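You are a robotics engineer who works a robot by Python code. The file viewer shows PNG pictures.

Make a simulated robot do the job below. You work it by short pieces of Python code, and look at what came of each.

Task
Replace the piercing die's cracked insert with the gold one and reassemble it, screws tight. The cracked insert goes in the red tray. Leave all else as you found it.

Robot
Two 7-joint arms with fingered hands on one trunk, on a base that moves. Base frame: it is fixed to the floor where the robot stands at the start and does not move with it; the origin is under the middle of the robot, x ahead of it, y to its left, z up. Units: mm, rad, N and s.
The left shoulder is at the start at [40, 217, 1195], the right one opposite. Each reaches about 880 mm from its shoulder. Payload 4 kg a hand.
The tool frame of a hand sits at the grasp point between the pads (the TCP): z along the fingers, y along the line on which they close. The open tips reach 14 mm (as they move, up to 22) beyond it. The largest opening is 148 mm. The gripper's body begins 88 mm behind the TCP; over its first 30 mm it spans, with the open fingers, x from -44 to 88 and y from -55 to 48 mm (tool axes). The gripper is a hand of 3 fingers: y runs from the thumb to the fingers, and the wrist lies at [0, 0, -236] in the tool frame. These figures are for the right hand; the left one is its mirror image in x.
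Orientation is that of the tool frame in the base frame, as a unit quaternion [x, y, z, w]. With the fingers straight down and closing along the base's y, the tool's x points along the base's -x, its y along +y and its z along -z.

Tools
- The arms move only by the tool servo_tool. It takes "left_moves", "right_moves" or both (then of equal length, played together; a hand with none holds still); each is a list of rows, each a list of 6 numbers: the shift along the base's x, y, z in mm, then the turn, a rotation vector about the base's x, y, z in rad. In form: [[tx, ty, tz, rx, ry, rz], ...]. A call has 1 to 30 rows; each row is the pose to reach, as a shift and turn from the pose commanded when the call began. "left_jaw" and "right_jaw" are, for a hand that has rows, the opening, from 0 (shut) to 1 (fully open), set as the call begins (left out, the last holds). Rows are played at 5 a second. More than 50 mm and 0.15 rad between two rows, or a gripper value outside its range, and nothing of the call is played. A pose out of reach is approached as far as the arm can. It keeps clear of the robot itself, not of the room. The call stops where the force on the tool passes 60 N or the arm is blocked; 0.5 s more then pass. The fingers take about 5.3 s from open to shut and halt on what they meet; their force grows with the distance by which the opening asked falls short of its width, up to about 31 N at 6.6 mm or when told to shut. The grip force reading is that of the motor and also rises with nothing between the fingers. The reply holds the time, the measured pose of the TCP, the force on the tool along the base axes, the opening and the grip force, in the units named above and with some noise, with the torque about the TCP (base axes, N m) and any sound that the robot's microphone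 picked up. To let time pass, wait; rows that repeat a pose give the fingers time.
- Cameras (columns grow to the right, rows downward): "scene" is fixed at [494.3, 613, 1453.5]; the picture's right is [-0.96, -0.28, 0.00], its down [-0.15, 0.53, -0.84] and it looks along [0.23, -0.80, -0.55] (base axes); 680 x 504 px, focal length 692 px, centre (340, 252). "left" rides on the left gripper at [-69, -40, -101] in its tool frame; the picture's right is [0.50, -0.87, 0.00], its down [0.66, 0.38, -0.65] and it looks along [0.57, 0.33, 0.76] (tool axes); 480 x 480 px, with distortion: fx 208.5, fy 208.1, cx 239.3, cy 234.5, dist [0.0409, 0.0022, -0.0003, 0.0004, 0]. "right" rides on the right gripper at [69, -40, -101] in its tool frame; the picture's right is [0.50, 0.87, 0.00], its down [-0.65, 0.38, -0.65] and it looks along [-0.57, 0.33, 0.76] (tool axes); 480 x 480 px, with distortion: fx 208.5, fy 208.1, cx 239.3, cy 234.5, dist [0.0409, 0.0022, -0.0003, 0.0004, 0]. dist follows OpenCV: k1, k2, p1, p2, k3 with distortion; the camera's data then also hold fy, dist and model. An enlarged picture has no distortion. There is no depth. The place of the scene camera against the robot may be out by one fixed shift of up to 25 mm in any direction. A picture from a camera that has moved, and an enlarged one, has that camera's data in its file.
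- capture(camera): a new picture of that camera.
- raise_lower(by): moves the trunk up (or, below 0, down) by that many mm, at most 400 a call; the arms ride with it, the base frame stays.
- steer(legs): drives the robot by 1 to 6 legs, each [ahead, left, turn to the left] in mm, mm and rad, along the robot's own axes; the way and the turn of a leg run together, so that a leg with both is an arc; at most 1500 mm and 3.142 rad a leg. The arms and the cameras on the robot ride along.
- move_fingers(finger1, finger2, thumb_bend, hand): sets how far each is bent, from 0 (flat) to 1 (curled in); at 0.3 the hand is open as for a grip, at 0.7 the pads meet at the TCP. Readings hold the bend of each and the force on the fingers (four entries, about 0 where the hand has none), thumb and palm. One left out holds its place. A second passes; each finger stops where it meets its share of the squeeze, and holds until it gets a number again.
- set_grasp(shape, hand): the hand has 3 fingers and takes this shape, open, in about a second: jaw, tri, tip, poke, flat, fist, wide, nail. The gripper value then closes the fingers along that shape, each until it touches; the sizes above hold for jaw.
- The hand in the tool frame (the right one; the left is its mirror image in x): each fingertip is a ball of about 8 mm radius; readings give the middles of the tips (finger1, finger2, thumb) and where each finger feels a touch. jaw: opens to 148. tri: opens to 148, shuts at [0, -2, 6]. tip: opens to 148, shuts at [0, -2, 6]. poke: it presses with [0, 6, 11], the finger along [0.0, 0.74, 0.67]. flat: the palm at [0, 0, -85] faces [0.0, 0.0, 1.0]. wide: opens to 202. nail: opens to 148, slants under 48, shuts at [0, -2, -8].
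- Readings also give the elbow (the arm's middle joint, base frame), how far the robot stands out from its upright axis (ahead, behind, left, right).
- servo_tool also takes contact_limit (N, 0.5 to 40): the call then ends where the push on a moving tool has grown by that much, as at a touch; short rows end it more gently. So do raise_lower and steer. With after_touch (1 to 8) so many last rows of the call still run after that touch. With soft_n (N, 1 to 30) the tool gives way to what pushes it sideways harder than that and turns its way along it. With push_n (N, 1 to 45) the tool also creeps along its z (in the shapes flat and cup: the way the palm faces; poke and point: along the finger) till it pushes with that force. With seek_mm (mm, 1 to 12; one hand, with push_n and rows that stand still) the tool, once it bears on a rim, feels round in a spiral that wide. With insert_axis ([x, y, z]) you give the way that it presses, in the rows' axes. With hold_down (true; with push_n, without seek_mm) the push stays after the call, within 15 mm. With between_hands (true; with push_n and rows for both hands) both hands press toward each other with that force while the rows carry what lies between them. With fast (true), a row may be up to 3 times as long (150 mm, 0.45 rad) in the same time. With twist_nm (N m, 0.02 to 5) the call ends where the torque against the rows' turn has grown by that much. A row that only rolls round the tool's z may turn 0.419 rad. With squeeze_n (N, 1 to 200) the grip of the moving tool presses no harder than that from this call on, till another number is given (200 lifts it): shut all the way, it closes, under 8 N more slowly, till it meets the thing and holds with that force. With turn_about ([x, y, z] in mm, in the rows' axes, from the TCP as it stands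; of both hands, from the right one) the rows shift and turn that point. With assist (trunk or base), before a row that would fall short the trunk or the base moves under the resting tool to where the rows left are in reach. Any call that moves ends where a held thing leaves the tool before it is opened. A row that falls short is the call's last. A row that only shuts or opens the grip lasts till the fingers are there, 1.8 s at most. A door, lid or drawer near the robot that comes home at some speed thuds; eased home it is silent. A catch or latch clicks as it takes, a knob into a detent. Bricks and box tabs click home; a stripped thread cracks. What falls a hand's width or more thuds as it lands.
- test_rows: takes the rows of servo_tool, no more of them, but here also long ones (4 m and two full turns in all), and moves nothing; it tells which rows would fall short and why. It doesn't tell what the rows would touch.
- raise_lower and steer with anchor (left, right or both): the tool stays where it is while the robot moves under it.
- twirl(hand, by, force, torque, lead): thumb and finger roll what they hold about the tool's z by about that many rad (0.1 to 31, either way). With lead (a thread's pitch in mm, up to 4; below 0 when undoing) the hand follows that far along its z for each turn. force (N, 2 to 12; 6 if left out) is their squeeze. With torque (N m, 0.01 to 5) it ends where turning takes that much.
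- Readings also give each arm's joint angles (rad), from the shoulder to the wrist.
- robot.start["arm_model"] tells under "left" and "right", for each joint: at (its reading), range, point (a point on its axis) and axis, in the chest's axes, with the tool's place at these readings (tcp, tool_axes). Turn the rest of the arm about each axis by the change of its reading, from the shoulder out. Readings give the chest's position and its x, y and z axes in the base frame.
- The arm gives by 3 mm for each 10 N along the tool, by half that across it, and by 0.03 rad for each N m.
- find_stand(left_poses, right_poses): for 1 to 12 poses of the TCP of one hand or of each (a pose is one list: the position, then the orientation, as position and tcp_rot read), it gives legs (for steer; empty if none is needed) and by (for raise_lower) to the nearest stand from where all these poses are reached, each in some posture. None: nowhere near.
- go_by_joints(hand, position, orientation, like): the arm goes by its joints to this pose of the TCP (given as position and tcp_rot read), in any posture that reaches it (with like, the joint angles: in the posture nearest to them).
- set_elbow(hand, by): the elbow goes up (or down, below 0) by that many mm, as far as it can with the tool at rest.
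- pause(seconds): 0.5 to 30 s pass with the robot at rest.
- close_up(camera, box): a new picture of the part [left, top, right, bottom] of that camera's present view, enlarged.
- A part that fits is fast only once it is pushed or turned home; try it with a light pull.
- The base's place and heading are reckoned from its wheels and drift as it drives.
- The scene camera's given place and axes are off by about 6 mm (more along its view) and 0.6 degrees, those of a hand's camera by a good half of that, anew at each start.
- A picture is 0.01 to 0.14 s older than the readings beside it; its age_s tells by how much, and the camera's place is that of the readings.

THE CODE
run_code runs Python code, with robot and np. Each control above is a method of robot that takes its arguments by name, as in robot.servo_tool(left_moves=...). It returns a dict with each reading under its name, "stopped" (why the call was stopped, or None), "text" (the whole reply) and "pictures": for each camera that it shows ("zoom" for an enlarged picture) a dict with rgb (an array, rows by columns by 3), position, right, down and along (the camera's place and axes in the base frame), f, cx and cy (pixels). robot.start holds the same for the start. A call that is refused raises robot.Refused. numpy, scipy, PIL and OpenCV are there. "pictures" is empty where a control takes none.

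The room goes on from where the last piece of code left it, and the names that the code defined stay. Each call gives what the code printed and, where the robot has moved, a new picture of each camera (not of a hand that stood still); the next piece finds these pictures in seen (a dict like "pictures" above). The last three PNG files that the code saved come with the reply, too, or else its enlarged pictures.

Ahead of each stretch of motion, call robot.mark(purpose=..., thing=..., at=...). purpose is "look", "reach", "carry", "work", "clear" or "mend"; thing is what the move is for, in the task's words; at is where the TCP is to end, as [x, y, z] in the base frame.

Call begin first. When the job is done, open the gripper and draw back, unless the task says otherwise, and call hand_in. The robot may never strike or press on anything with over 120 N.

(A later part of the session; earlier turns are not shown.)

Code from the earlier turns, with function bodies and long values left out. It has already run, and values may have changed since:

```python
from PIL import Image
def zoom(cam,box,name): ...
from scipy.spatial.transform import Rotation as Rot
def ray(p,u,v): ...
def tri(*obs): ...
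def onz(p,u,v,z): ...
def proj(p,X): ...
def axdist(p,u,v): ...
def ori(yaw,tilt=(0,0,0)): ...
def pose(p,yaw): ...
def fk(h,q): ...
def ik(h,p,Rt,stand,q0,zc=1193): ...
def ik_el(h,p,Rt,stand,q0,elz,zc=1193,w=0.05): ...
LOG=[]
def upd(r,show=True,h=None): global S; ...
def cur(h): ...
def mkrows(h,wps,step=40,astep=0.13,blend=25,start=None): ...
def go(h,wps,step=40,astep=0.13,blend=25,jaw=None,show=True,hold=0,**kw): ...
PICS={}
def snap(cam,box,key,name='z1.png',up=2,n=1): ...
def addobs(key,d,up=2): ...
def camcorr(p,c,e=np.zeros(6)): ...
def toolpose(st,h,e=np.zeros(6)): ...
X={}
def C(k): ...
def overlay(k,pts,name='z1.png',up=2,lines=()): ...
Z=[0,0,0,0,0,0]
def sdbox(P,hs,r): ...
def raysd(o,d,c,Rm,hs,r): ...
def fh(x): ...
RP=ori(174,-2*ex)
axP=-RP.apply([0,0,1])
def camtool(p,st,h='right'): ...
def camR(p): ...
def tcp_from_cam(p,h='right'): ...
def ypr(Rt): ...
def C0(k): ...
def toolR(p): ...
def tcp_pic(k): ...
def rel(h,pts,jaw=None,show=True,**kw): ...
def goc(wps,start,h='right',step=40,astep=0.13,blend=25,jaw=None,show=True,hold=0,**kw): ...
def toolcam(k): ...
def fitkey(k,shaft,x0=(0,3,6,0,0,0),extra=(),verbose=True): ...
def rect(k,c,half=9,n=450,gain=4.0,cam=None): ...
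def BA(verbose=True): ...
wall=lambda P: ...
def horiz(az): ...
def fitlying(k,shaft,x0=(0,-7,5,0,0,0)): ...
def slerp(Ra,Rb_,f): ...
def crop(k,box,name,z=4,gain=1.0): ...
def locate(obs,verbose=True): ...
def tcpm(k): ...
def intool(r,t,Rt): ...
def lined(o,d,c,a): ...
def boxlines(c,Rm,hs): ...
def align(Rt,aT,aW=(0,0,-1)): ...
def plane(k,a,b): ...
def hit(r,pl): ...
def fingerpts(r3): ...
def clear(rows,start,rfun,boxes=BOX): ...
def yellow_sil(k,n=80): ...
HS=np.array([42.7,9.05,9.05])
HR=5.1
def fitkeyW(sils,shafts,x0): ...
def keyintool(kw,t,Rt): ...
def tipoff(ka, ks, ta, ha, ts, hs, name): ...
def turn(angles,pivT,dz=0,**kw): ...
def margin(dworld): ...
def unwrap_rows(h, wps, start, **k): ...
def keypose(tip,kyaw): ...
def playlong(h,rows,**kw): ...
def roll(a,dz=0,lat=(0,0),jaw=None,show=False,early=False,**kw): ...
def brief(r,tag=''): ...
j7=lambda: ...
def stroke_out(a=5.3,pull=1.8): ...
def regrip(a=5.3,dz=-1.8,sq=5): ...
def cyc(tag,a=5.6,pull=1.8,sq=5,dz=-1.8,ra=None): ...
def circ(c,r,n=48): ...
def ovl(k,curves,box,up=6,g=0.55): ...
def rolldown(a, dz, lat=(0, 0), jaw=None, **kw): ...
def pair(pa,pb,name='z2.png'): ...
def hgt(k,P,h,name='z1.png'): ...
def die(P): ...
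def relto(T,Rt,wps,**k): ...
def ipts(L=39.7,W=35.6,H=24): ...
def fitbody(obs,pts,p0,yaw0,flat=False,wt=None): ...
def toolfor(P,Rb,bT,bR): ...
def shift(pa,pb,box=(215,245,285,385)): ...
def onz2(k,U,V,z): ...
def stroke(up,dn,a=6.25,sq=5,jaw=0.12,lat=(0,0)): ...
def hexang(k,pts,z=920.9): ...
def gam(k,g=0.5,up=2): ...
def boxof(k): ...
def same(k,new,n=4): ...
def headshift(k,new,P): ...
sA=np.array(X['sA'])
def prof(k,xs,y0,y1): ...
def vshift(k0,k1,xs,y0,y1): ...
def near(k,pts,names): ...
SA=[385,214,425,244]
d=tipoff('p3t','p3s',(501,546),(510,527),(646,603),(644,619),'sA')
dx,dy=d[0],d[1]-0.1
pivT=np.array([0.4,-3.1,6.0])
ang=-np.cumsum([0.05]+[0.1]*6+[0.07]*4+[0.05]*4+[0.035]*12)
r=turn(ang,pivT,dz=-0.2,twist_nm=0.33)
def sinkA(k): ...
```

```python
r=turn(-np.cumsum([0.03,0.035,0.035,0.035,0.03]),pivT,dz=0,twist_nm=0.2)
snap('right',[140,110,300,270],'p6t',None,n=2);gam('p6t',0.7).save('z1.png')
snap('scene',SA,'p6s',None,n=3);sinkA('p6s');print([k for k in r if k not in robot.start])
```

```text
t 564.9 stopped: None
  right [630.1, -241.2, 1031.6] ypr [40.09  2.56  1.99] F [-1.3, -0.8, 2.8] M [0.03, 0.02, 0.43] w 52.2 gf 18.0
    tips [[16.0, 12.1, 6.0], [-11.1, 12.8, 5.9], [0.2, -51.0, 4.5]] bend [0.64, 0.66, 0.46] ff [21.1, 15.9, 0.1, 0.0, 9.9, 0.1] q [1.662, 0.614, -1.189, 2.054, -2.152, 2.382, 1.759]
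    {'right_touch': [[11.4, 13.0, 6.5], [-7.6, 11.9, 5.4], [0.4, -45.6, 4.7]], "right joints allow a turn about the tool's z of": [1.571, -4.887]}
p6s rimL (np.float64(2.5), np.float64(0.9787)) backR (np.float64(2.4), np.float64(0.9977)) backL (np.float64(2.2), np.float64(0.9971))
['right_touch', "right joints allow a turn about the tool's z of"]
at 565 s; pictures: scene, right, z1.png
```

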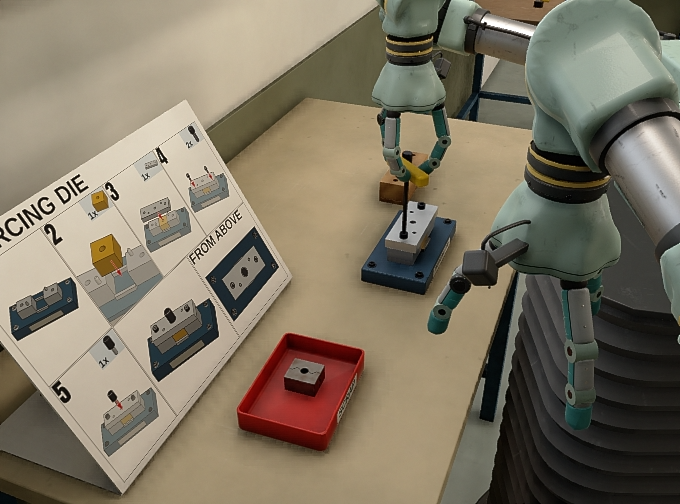

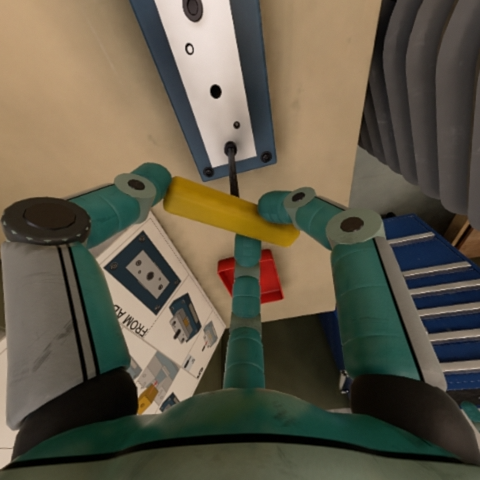

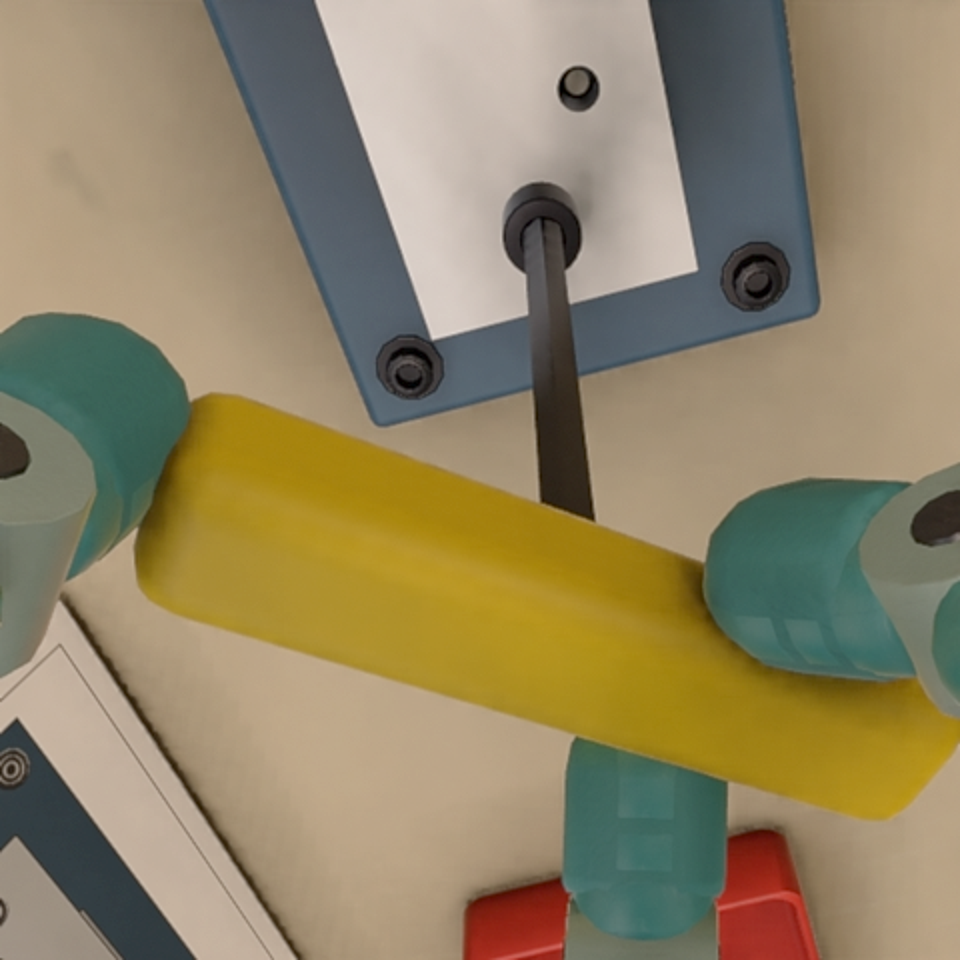

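```python
robot.mark(purpose='carry',thing='hex key: back into the block',at=[672,-574,973])
r=turn([0.04,0.085,0.11],pivT,dz=0.6,show=False);brief(r,'ease')
assert abs(r['right_moment'][2])<0.12
r=rel('right',[[0,0,2.5],[0,0,6],[0,0,10]],contact_limit=9,show=False);brief(r,'lift')
assert not r['stopped'] and r['right_force'][2]>-3 and r['right_gripper_width']>48
p,Rr=cur('right');h4=np.array(X['h4'])
off=np.array([1.8,1.8,0])
wps=[keypose(sA+[1,-3,24],-40),keypose(h4+off+[0,0,52],-8),keypose(h4+off+[0,0,6],-7)]
rows=mkrows('right',wps,32,0.12,16);print(len(rows))
t=robot.test_rows(right_moves=rows)['text'];print(t);assert t.startswith('every')
r=rel('right',rows)
snap('right',[185,100,265,180],'q1t',None,n=2);gam('q1t',0.7).save('z1.png')
snap('scene',[385,130,445,175],'q1s',None,n=2);gam('q1s',0.6).save('z3.png')
snap('right',[140,110,310,280],'q1b',None,n=2)
snap('scene',[355,60,475,180],'q1w','z4.png',n=2)
print(proj(C('q1t'),h4)*2,proj(C('q1s'),h4)*2)
```

```text
ease t 566.1 [630.3, -241.1, 1031.6] j7 1.667 F [-1.5, -0.3, 3.5] Mz 0.03 w 52.2 ff [17.3, 17.5, 0.0, 0.0, 9.3, 0.0] [[9.4, 13.2, 6.1], [-8.0, 12.4, 5.8], [0.5, -44.8, 6.2]] None  []
lift t 567.3 [629.2, -239.5, 1041.3] j7 1.658 F [-0.8, -0.1, -0.4] Mz 0.03 w 52.3 ff [17.0, 17.5, 0.0, 0.0, 8.7, 0.1] [[10.2, 11.9, 5.4], [-8.4, 12.2, 5.8], [-0.1, -46.6, 5.8]] None  []
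14
every row is in reach
right fingertips at the last pose, as now bent (base frame): [[660.0, -587.0, 1006.0], [665.0, -560.0, 1006.0], [724.0, -584.0, 1003.0]]
t 571.0 stopped: None
  right [673.8, -574.3, 1011.7] ypr [79.61  3.57  0.16] F [-0.5, 0.1, -1.0] M [0.01, 0.03, -0.02] w 52.3 gf 18.0
    tips [[14.2, 12.9, 6.1], [-12.2, 12.1, 6.4], [0.2, -51.0, 4.5]] bend [0.65, 0.65, 0.46] ff [17.0, 17.7, 0.0, 0.1, 8.6, 0.0] q [2.082, 1.433, -1.737, 1.913, -2.293, 2.459, 0.016]
    {'right_touch': [[8.5, 12.0, 5.9], [-8.7, 12.4, 6.1], [0.6, -46.1, 6.4]], "right joints allow a turn about the tool's z of": [3.142, -3.142]}
[542.49 556.69] [648.4  563.53]
at 571 s; pictures: scene, right, z1.png, z3.png, z4.png
```

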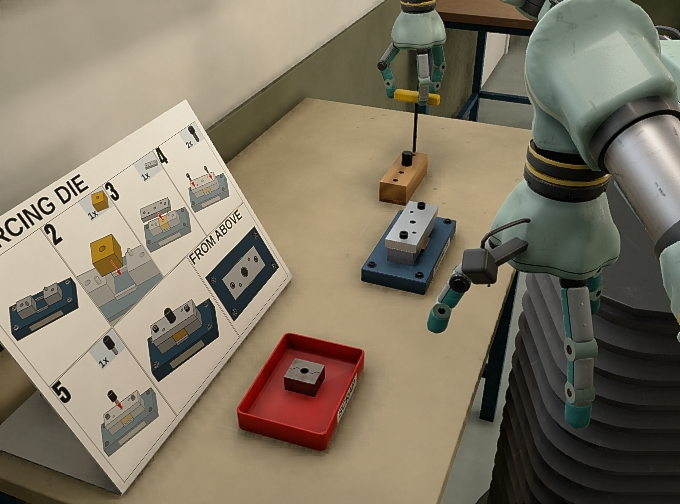

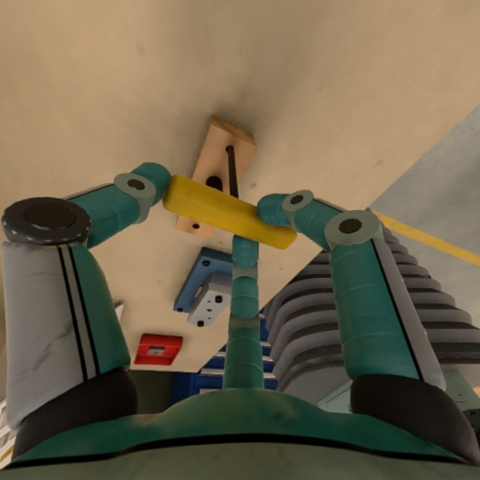

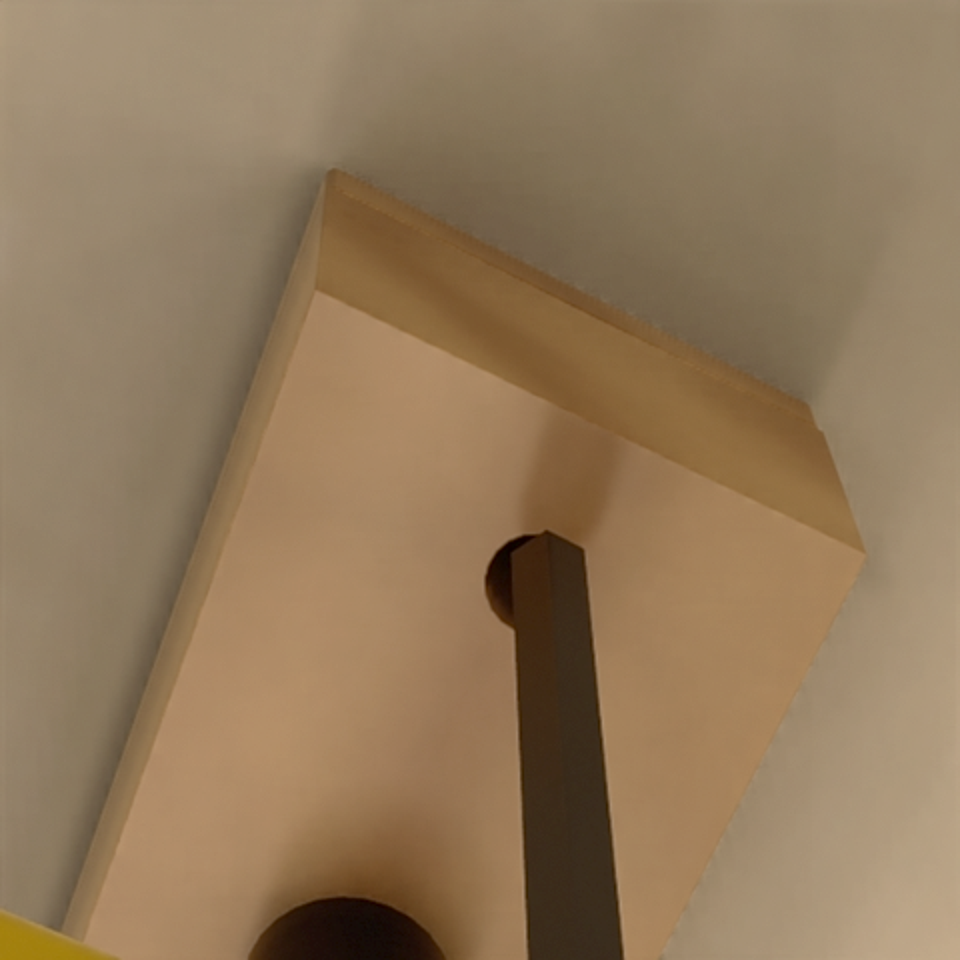

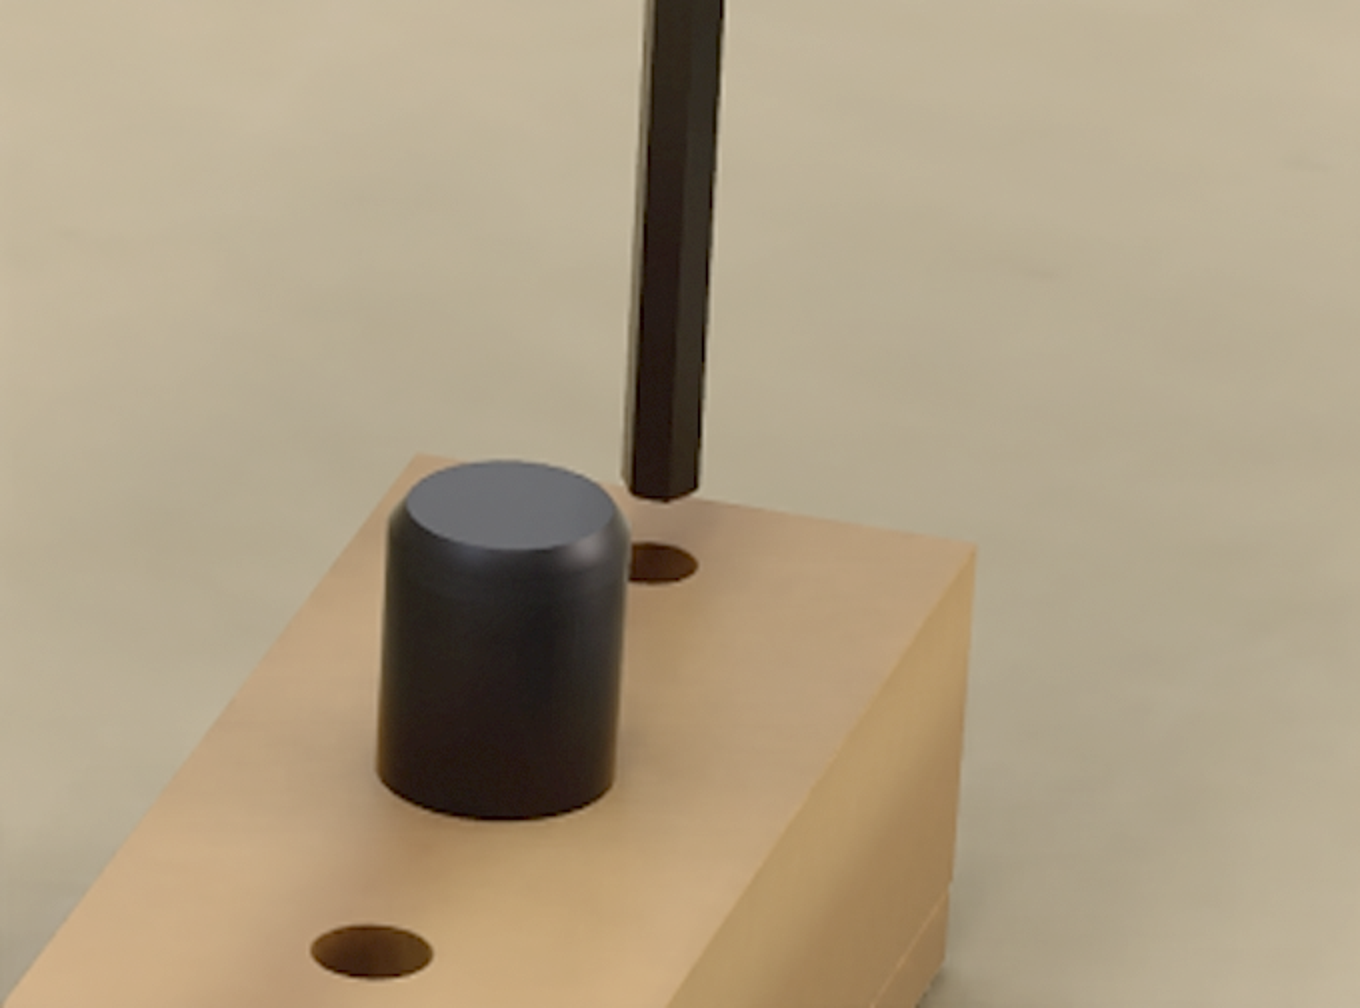

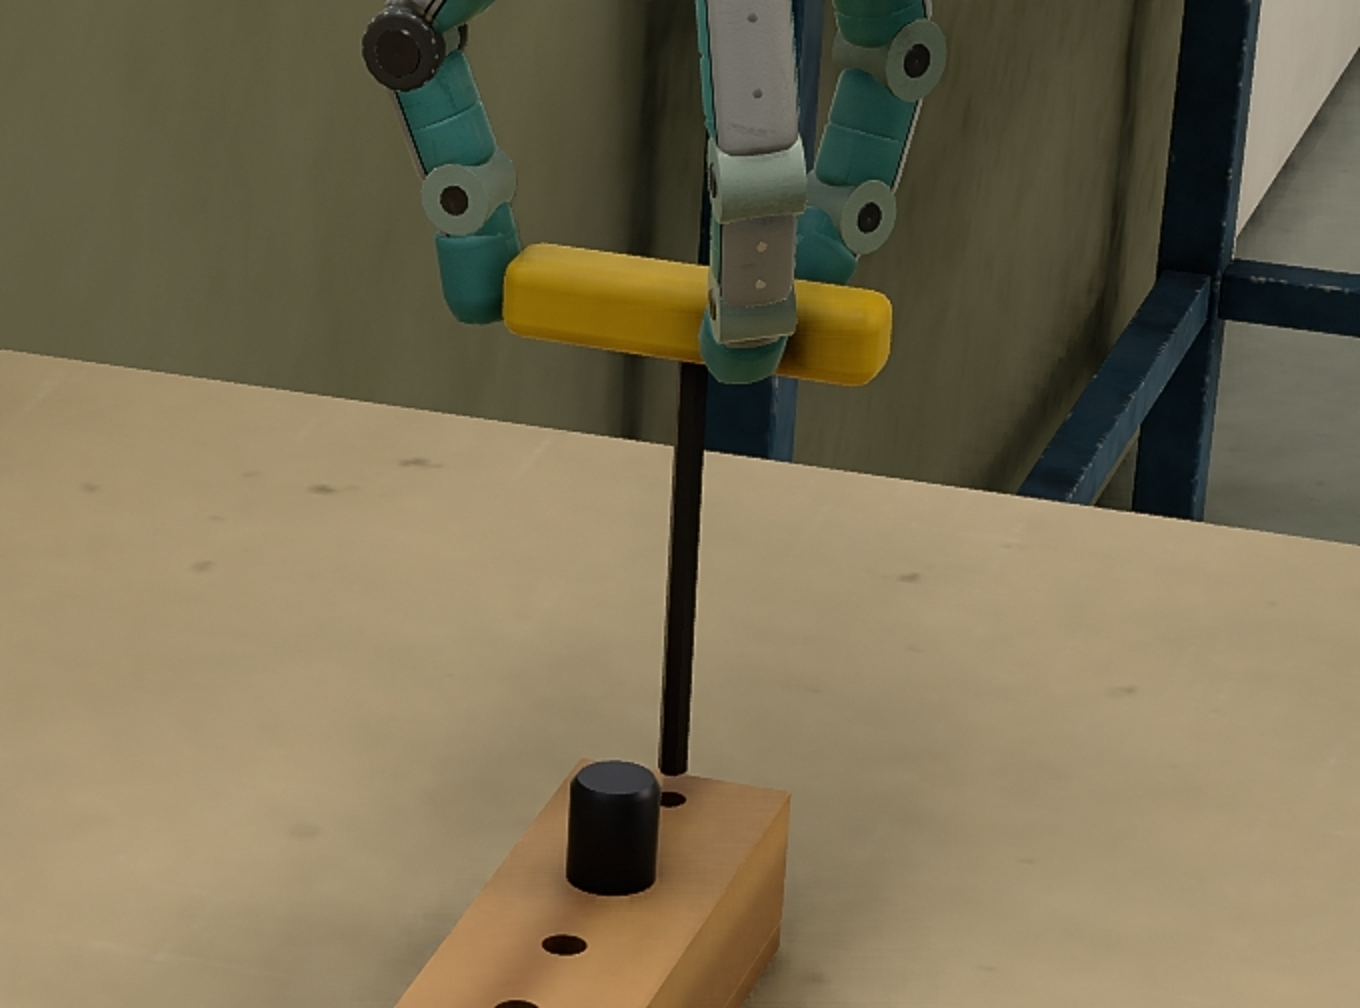

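```python
d=tipoff('q1t','q1s',(548,573),(536,585),(660,484),(648.4,563.5),'h4')
dx,dy=d[:2];assert np.hypot(dx,dy)<5
D=d[2]-31.9
zs=[-1,-2.5]+list(np.arange(-5.5,D+2,-4.5))+[D+1,D-0.3,D-1.5]
rows=[[dx*.7,dy*.7,zs[0]]]+[[dx,dy,z] for z in zs[1:]]
r=rel('right',rows,contact_limit=3.5,show=True)
snap('scene',[355,75,475,195],'q2w','z1.png',n=1)
```

```text
offset [-0.06  3.28 -5.95] res px [-1.34 -0.16  1.35 -0.03]
t 573.7 stopped: None
  right [674.2, -571.2, 974.2] ypr [79.61  3.57  0.16] F [-0.1, -0.5, 2.4] M [-0.03, -0.02, 0.02] w 52.2 gf 18.5
    tips [[14.2, 12.9, 6.1], [-12.2, 12.1, 6.4], [0.2, -51.0, 4.5]] bend [0.64, 0.65, 0.46] ff [17.5, 18.1, 0.0, 0.0, 9.2, 0.0] q [1.967, 1.456, -1.728, 1.953, -2.225, 2.285, 0.141]
    {'right_touch': [[10.1, 12.3, 6.1], [-7.8, 12.3, 5.5], [0.2, -45.6, 5.9]], "right joints allow a turn about the tool's z of": [2.793, -3.142]}
at 574 s; pictures: scene, right, z1.png
```

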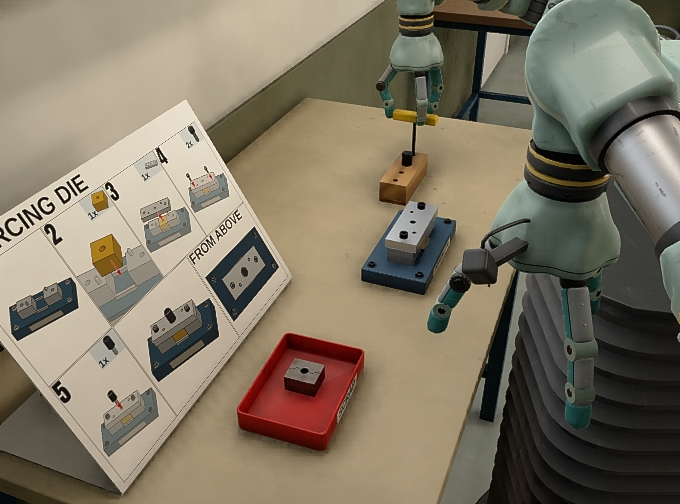

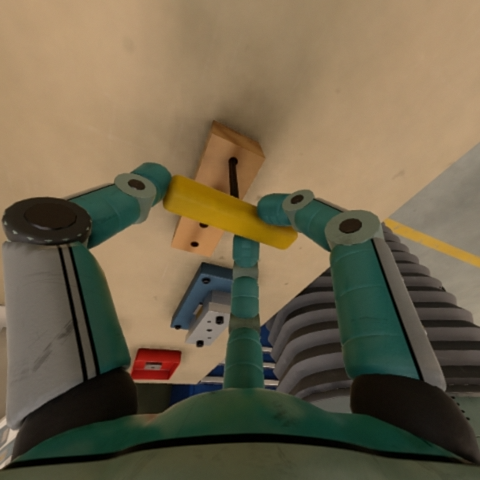

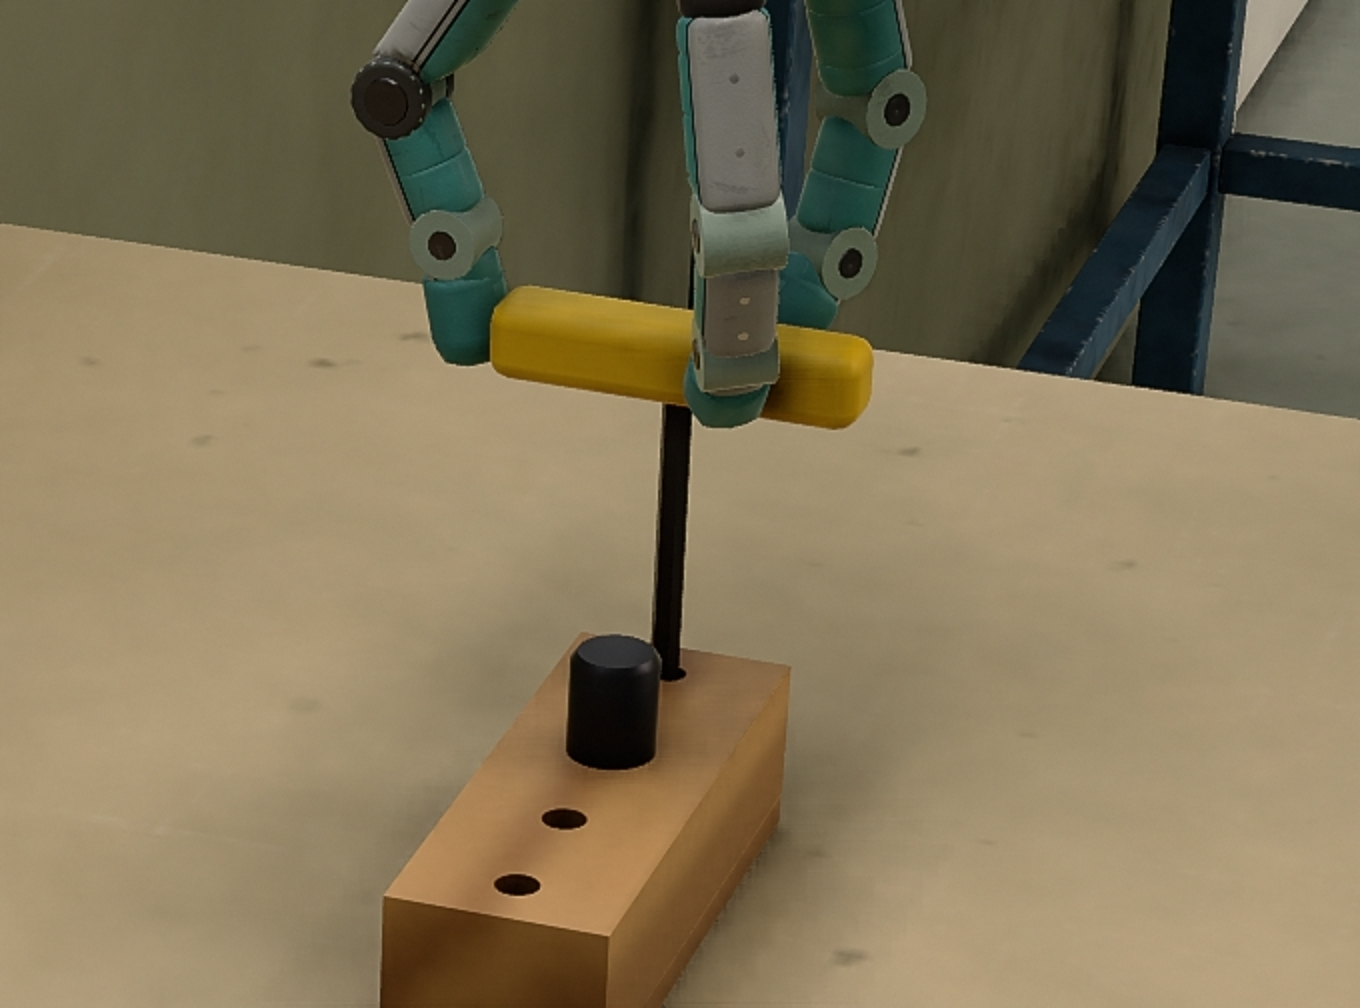

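```python
robot.mark(purpose='clear',thing='hex key',at=[675,-570,1008])
r=rel('right',[Z]*10,jaw=0.74)
snap('right',[100,100,380,380],'q3a','z1.png',n=1)
snap('scene',[355,75,475,195],'q3w','z3.png',n=1)
print(ypr(RP),axP)
for l in LOG:
    if 12<l['time']<31: print(l['time'],l['right_position'],l['right_gripper_width'],l['right_fingertips'],l['right_finger forces'],l['right_force'],l.get('right_touch'))
a=np.hstack([PICS['a7']['rgb'][:480],PICS['s7']['rgb'][:480]]);b=np.hstack([PICS['a6']['rgb'][:480],PICS['s4']['rgb'][:480]])
Image.fromarray(np.vstack([a,b])).save('z4.png')
```

```text
t 576.8 stopped: None
  right [674.4, -571.8, 972.7] ypr [79.61  3.57  0.16] F [-0.3, 0.0, -0.4] M [0.01, 0.0, -0.01] w 111.8 gf 0.0
    tips [[55.3, 31.3, 6.2], [-53.3, 32.0, 6.5], [-0.3, -63.0, 5.7]] bend [0.4, 0.4, 0.4] ff [0.0, 0.0, 0.0, 0.0, 0.0, 0.0] q [1.965, 1.456, -1.728, 1.953, -2.224, 2.281, 0.143]
    {'left_mean force': [-0.2, -0.07, -0.01], 'right_mean force': [-0.04, 0.01, 0.32], "right joints allow a turn about the tool's z of": [2.793, -3.142]}
[174.     0.22  -1.99] [0.   0.03 1.  ]
13.2 [624.9, -290.8, 985.3] 72.9 [[37.7, 22.7, 5.9], [-38.0, 21.9, 5.8], [-0.2, -44.8, 6.4]] [0.0, 0.1, 0.1, 0.1, 0.0, 0.0] [-0.3, -0.8, 0.5] None
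15.3 [626.6, -292.5, 935.5] 32.8 [[21.8, 13.0, 6.5], [-21.0, 11.3, 5.4], [-0.4, -25.1, 6.1]] [0.1, 0.1, 0.0, 0.0, 0.0, 0.1] [0.2, 0.4, 0.0] None
16.7 [626.5, -292.7, 935.9] 13.9 [[13.4, 8.0, 5.9], [-13.3, 7.8, 6.4], [0.2, -15.5, 6.5]] [9.3, 10.3, 0.0, 0.0, 9.8, 0.1] [-0.5, 0.5, -0.3] [[9.3, 4.1, 5.6], [-9.3, 4.6, 6.2], [-0.1, -10.2, 6.1]]
20.1 [626.8, -292.4, 982.0] 14.3 [[13.4, 8.0, 5.9], [-13.3, 7.8, 6.4], [0.2, -15.5, 6.5]] [12.5, 14.1, 0.0, 0.1, 13.9, 0.0] [-0.8, 0.5, -1.1] [[9.3, 5.2, 5.4], [-8.6, 5.5, 6.1], [0.2, -9.7, 7.0]]
23.8 [680.4, -522.7, 1002.4] 14.3 [[13.8, 7.3, 5.2], [-13.3, 7.8, 6.4], [0.2, -15.5, 6.5]] [12.8, 13.7, 0.0, 0.0, 14.0, 0.0] [0.3, 0.5, -0.6] [[9.2, 4.1, 6.1], [-9.0, 5.9, 7.2], [-0.1, -10.2, 6.0]]
25.2 [681.0, -533.8, 943.8] 14.3 [[13.8, 7.3, 5.2], [-13.3, 7.8, 6.4], [0.2, -15.5, 6.5]] [12.7, 13.6, 0.0, 0.0, 14.0, 0.0] [0.5, -0.1, -0.3] [[8.8, 4.7, 6.3], [-9.3, 4.8, 5.8], [0.4, -9.6, 5.5]]
27.6 [681.3, -531.9, 913.0] 14.4 [[13.8, 7.3, 5.2], [-13.3, 7.8, 6.4], [0.2, -15.5, 6.5]] [13.6, 14.5, 0.1, 0.0, 14.4, 0.0] [0.2, -0.5, 2.6] [[8.3, 3.6, 4.7], [-9.0, 4.6, 6.5], [0.4, -10.7, 6.2]]
28.4 [682.4, -531.5, 910.3] 20.2 [[14.6, 9.2, 5.6], [-16.0, 9.0, 6.2], [0.5, -18.2, 6.1]] [0.1, 0.1, 0.0, 0.0, 0.1, 0.0] [-0.1, 0.3, -0.2] None
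30.1 [679.4, -527.8, 989.1] 20.0 [[14.6, 9.2, 5.6], [-16.0, 9.0, 6.2], [0.5, -18.2, 6.1]] [0.1, 0.0, 0.0, 0.1, 0.0, 0.0] [-0.6, -0.4, 0.1] None
at 577 s; pictures: scene, right, z1.png, z3.png, z4.png
```

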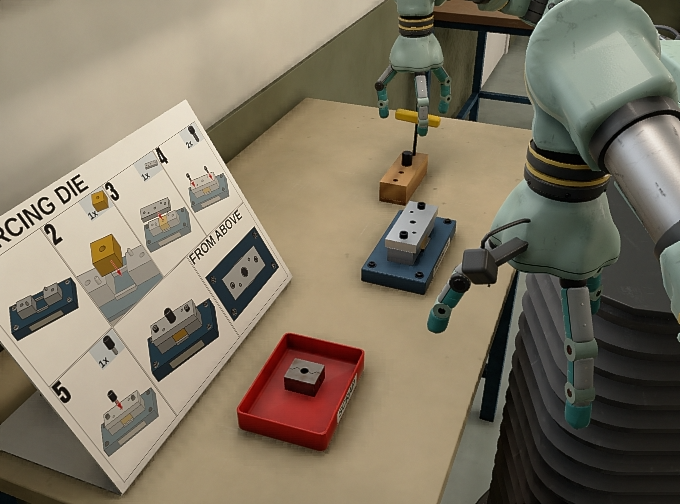

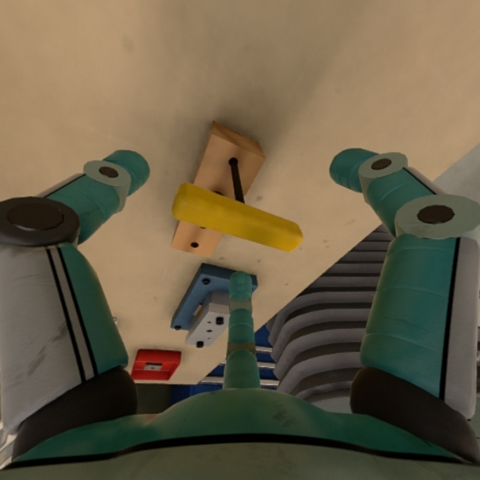

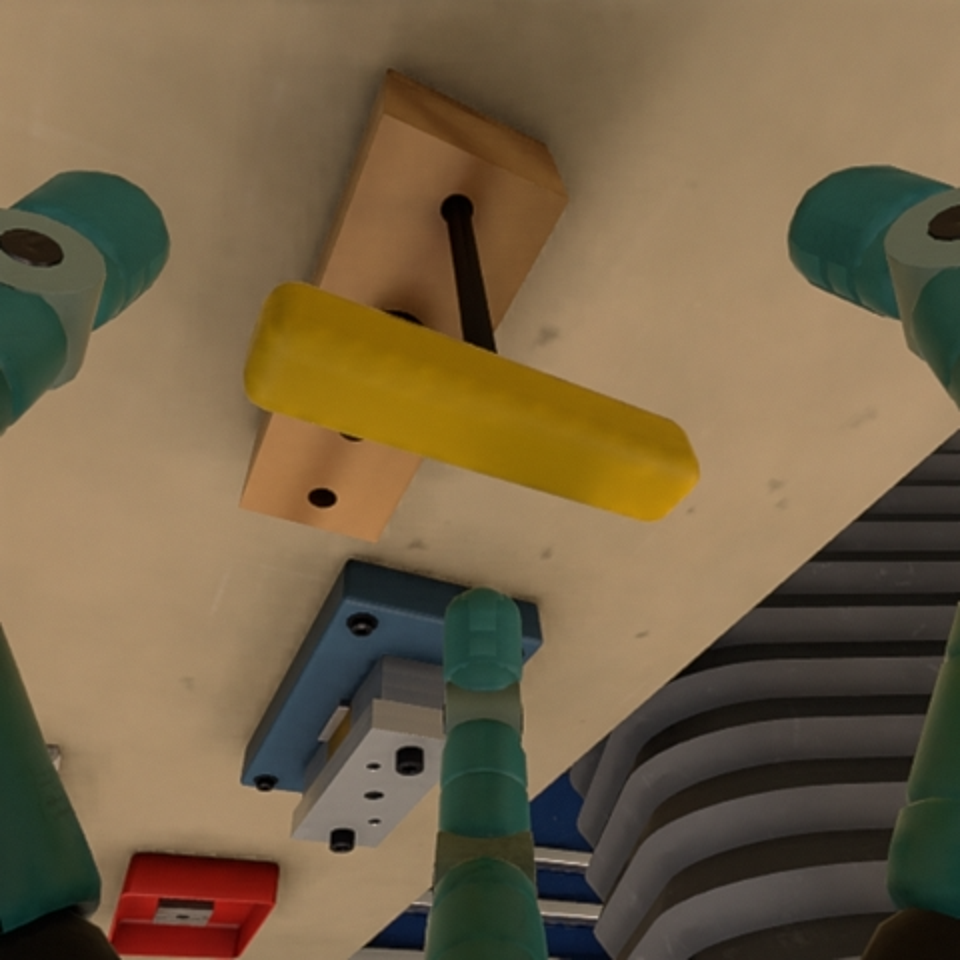

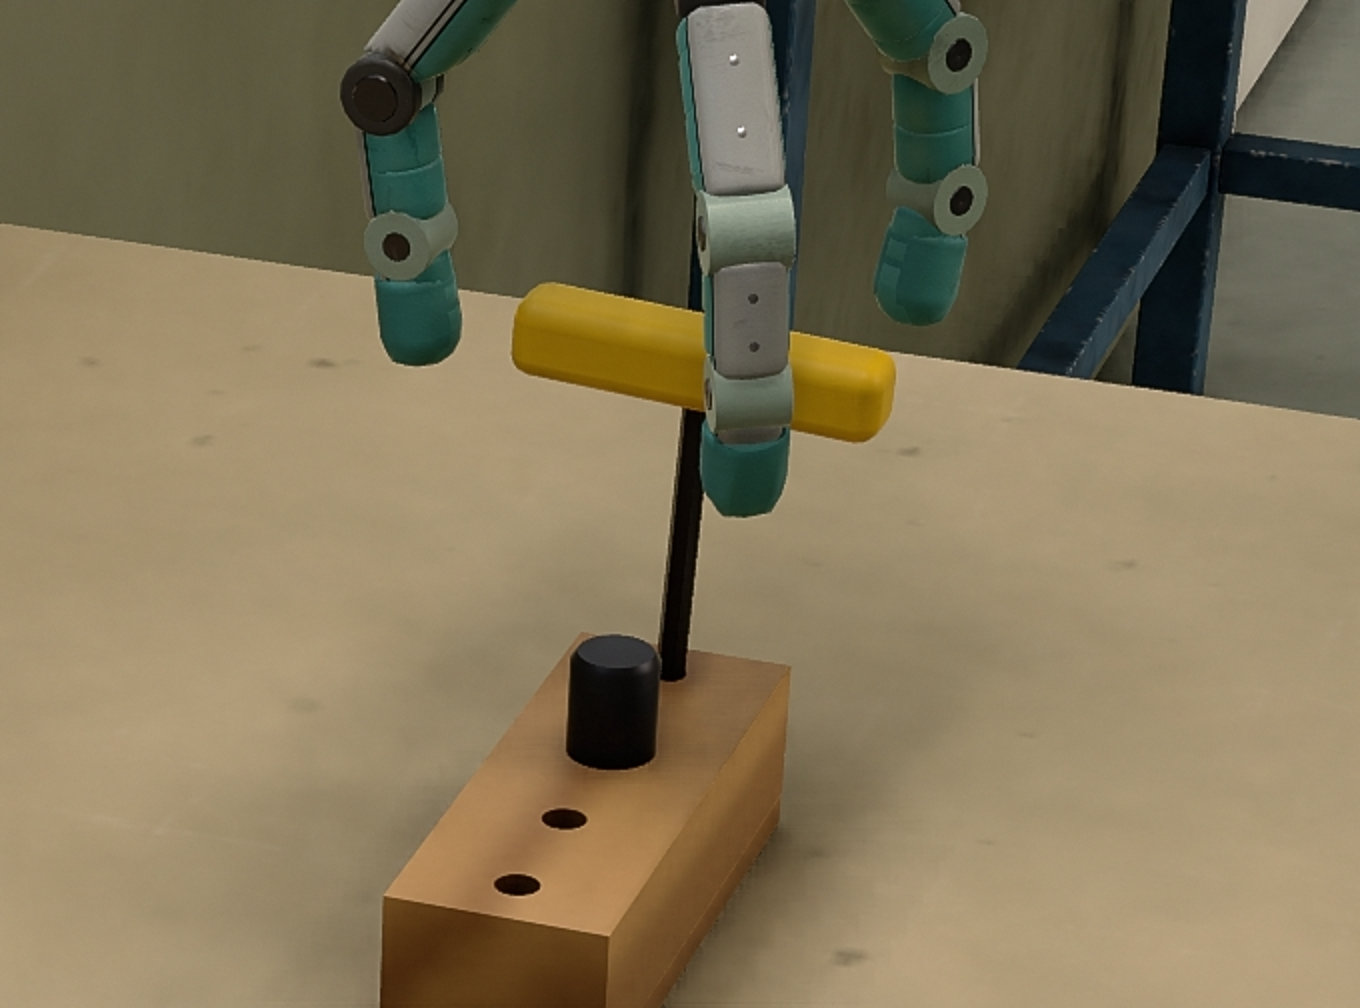

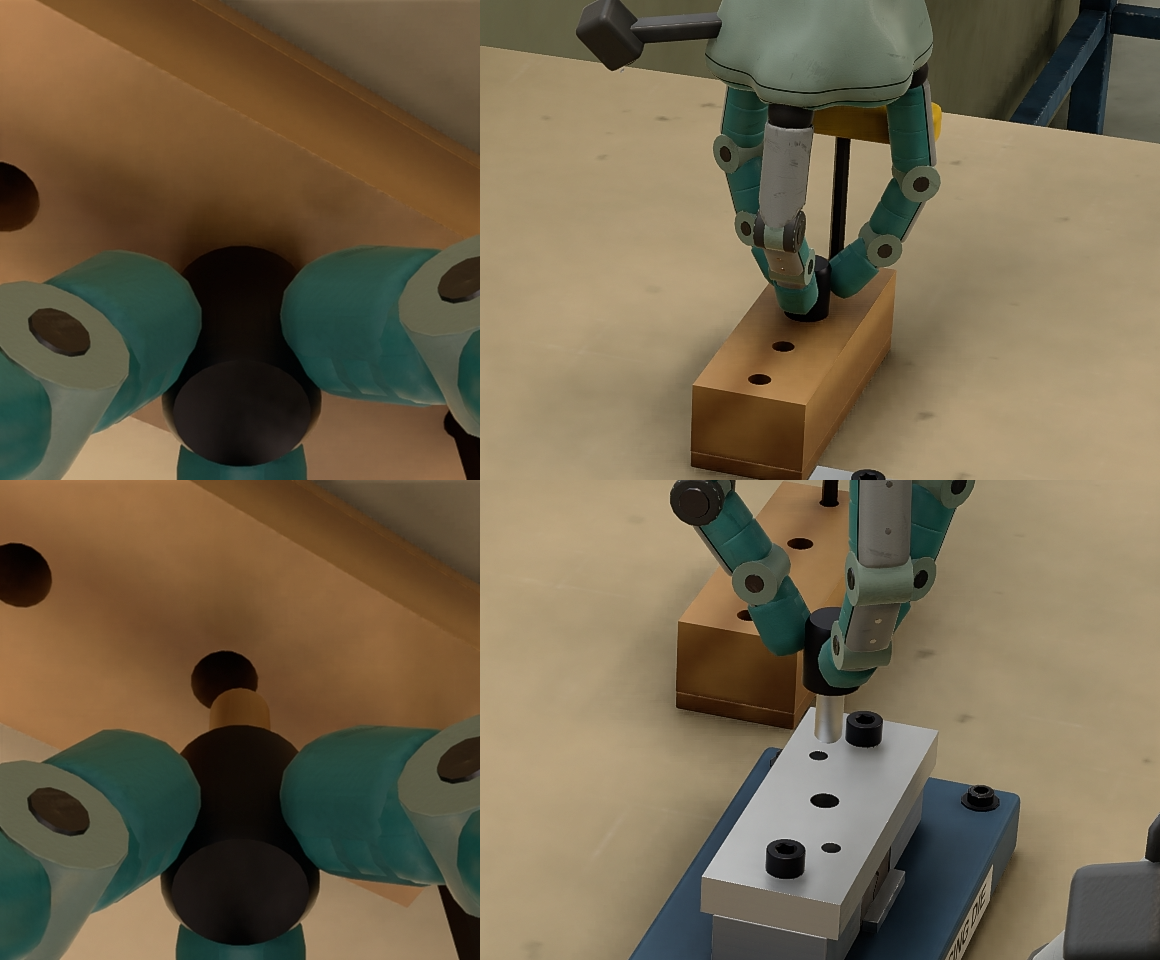

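```python
T,Rt=locate({'q3a':{'k_nl':(241,506),'k_nr':(377,541),'k_fl':(383,110),'k_fr':(568,202),'h1':(322,497),'h4':(457,210)}})
print(T,ypr(Rt))
kw=fitkeyW(['q3a'],{'q3a':[(460,225),(480,340)],'q3w':[(675,660),(685,540)]},[671,-573,968,-7,-2,-2])
print(HS,HR)
T7,R7=tcpm('a7');print(T7,ypr(R7))
def cap(uv,ang,side,w=9.5):
    o,d=ray(C('s7'),*uv);o=R7.inv().apply(o-T7);d=R7.inv().apply(d)
    e=np.array([np.cos(ang),np.sin(ang),0]);n=np.array([-e[1],e[0],0]);n*=np.sign(-n[1])
    P=o+d*(w-o@n)/(d@n);return round(P@e,1),round(P[2],1)
for w in (8.5,9.5,10.5):
    print(w,'f2 knuckle',cap((441,184),np.radians(150),1,w),'dist',cap((404,250),np.radians(150),1,w),'f1 knuckle',cap((246,153),np.radians(30),1,w),'dist',cap((265,228),np.radians(30),1,w))
```

```text
loc e [-1.64 -2.92 -0.14 -0.02 -0.02 -0.06] max res 3.2
[ 672.85 -572.67  972.71] [79.53  3.66  0.08]
key [ 670.09 -571.23  967.41   -7.84   -2.47   -1.74] rms 0.28
[42.7   9.05  9.05] 5.1
[ 678.98 -532.37  912.98] [174.13  -0.13  -1.66]
8.5 f2 knuckle (np.float64(45.0), np.float64(-40.6)) dist (np.float64(30.5), np.float64(-10.2)) f1 knuckle (np.float64(48.0), np.float64(-40.0)) dist (np.float64(33.9), np.float64(-8.8))
9.5 f2 knuckle (np.float64(44.7), np.float64(-41.1)) dist (np.float64(30.2), np.float64(-10.7)) f1 knuckle (np.float64(46.9), np.float64(-40.7)) dist (np.float64(32.8), np.float64(-9.6))
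10.5 f2 knuckle (np.float64(44.4), np.float64(-41.5)) dist (np.float64(30.0), np.float64(-11.2)) f1 knuckle (np.float64(45.9), np.float64(-41.3)) dist (np.float64(31.7), np.float64(-10.3))
at 577 s; pictures: none, as the robot has not moved
```

```python
def fpts(dr):
    P=[]
    for ang in np.radians([30,150,270]):
        e=np.array([np.cos(ang),np.sin(ang),0]);n=np.array([-e[1],e[0],0])
        J=[(39,-92),(45.7+0.8*dr,-41),(31.3+dr,-10.3),(15.5+dr,6)]
        for (r0,z0),(r1,z1) in zip(J[:-1],J[1:]):
            for t in np.linspace(0,1,20):
                for a in np.linspace(0,2*np.pi,12,endpoint=False):
                    for s in (-10,0,10): P.append(e*(r0+(r1-r0)*t+8*np.cos(a))+n*s+[0,0,z0+(z1-z0)*t+8*np.sin(a)])
    return np.array(P)
Rk=Rot.from_euler('zyx',kw[3:6],degrees=True)
def clear(Tt,Rr,dr):
    q=np.abs(Rk.inv().apply(Rr.apply(fpts(dr))+Tt-kw[:3]))-(HS-HR)
    return (np.linalg.norm(np.maximum(q,0),axis=1)+np.minimum(q.max(1),0)-HR).min()
pb=np.array([679.8,-533.6,0]);G=pb+[0,0,906.0]
for yaw in (172,52):
  for lean in (2,5,7,9,11):
    Rr=Rot.from_rotvec(-np.radians(lean)*np.array([np.cos(np.radians(-8)),np.sin(np.radians(-8)),0]))*ori(yaw);ax=Rr.apply([0,0,-1.]);Tt=G+6*ax
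    print(yaw,lean,[round(min(clear(Tt+s*ax,Rr,dr) for s in (0,5,10,15,20,30)),1) for dr in (0,4.5)],'vertical lift',round(min(clear(Tt+[0,0,s],Rr,0) for s in (0,5,10,15,20,30)),1))
snap('scene',[385,140,435,177],'q4p',None,n=2);gam('q4p',0.6).save('z1.png')
```

```text
172 2 [np.float64(-3.8), np.float64(-4.2)] vertical lift -4.2
172 5 [np.float64(-1.0), np.float64(-1.7)] vertical lift -1.6
172 7 [np.float64(0.9), np.float64(-0.1)] vertical lift 0.2
172 9 [np.float64(2.7), np.float64(1.5)] vertical lift 1.8
172 11 [np.float64(4.3), np.float64(3.0)] vertical lift 3.5
52 2 [np.float64(-3.8), np.float64(-4.2)] vertical lift -4.2
52 5 [np.float64(-1.0), np.float64(-1.7)] vertical lift -1.6
52 7 [np.float64(0.9), np.float64(-0.1)] vertical lift 0.2
52 9 [np.float64(2.7), np.float64(1.5)] vertical lift 1.8
52 11 [np.float64(4.3), np.float64(3.0)] vertical lift 3.5
at 577 s; pictures: z1.png
```

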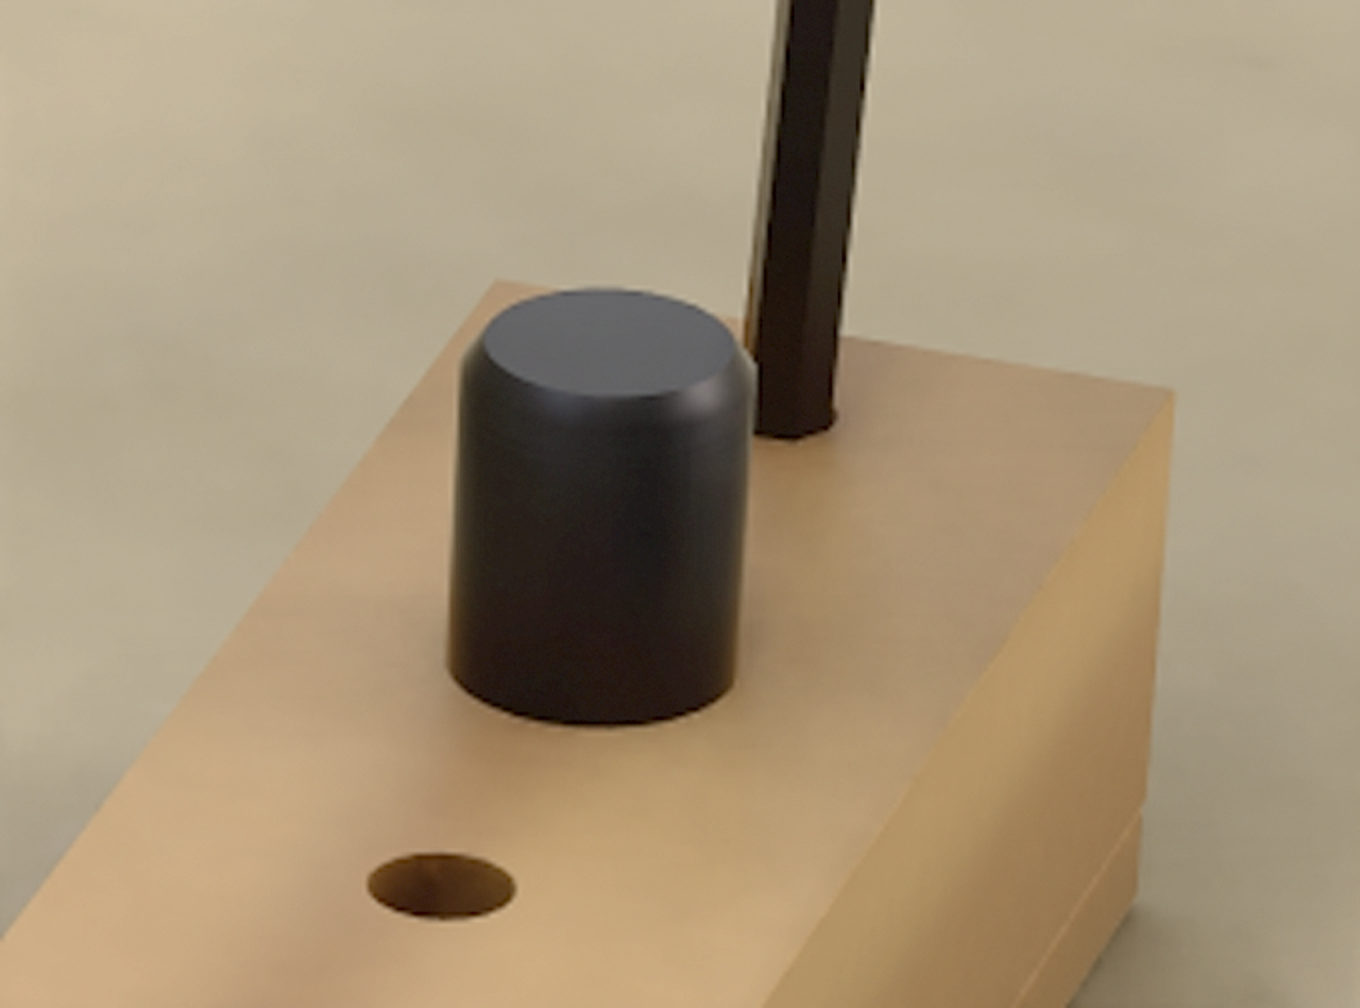

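```python
RQ=Rot.from_rotvec(-np.radians(10)*np.array([np.cos(np.radians(-8)),np.sin(np.radians(-8)),0]))*ori(172);axQ=RQ.apply([0,0,-1.])
G=pb+[0,0,905.5];TQ=G+6*axQ;print(TQ,axQ)
r=rel('right',[[0.3,0,8],[0.8,0,20],[1,0,28]],show=False);brief(r,'up')
robot.mark(purpose='reach',thing='punch, in the block',at=[float(a) for a in np.round(TQ+[1.5,1.5,0])])
T2=T+[1,0,28]
wps=[([678,-535,1010],Rot.from_rotvec([-0.08,0,0])*ori(135)),(TQ+85*axQ+[0,3,0],RQ),(TQ+22*axQ,RQ)]
rows=mkrows('right',wps,22,0.125,18,start=(T2,Rt));print(len(rows))
for i,w in enumerate(rows):
    dr=max(4.5,(112-28*0.2*i-14.3)*0.485)
    print(i,round(clear(T2+w[:3],Rot.from_rotvec(w[3:])*Rt,dr),1),end='; ')
t=robot.test_rows(right_moves=rows)['text'];print(t);assert t.startswith('every')
r=rel('right',rows,jaw=0.18)
snap('right',[130,90,370,330],'r1a','z1.png',n=2)
snap('scene',[355,75,475,195],'r1s','z3.png',n=1)
for n in ['k_nl','k_nr','k_fl','k_fr','h1','h2','h3','h4']:
    print(n,np.round(proj(C('r1a'),X[n])*2))
```

```text
[ 679.95 -532.57  911.41] [0.02 0.17 0.98]
up t 577.9 [675.6, -572.4, 1001.3] j7 0.059 F [-0.5, -0.6, -0.8] Mz -0.02 w 111.8 ff [0.0, 0.0, 0.1, 0.0, 0.0, 0.1] None None  []
17
0 21.2; 1 20.7; 2 21.7; 3 26.0; 4 28.7; 5 23.7; 6 20.2; 7 18.3; 8 17.6; 9 17.6; 10 17.1; 11 17.3; 12 18.3; 13 14.8; 14 8.3; 15 5.9; 16 5.0; every row is in reach
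right fingertips at the last pose, as now bent (base frame): [[732.0, -567.0, 932.0], [624.0, -553.0, 932.0], [690.0, -467.0, 916.0]]
t 581.8 stopped: None
  right [681.1, -528.1, 931.5] ypr [172.21   1.82  -9.77] F [-0.1, 0.1, -0.6] M [0.0, 0.04, 0.0] w 26.2 gf 0.0
    tips [[19.1, 11.2, 6.2], [-17.7, 10.6, 6.2], [0.7, -21.1, 6.0]] bend [0.63, 0.63, 0.63] ff [0.0, 0.1, 0.1, 0.1, 0.0, 0.0] q [1.97, 1.295, -1.915, 2.082, -2.253, 2.124, -1.129]
    {"right joints allow a turn about the tool's z of": [4.538, -1.92]}
k_nl [-69.  22.]
k_nr [-105.  345.]
k_fl [729. 388.]
k_fr [586. 558.]
h1 [ 23. 245.]
h2 [237. 324.]
h3 [424. 395.]
h4 [601. 462.]
at 582 s; pictures: scene, right, z1.png, z3.png
```

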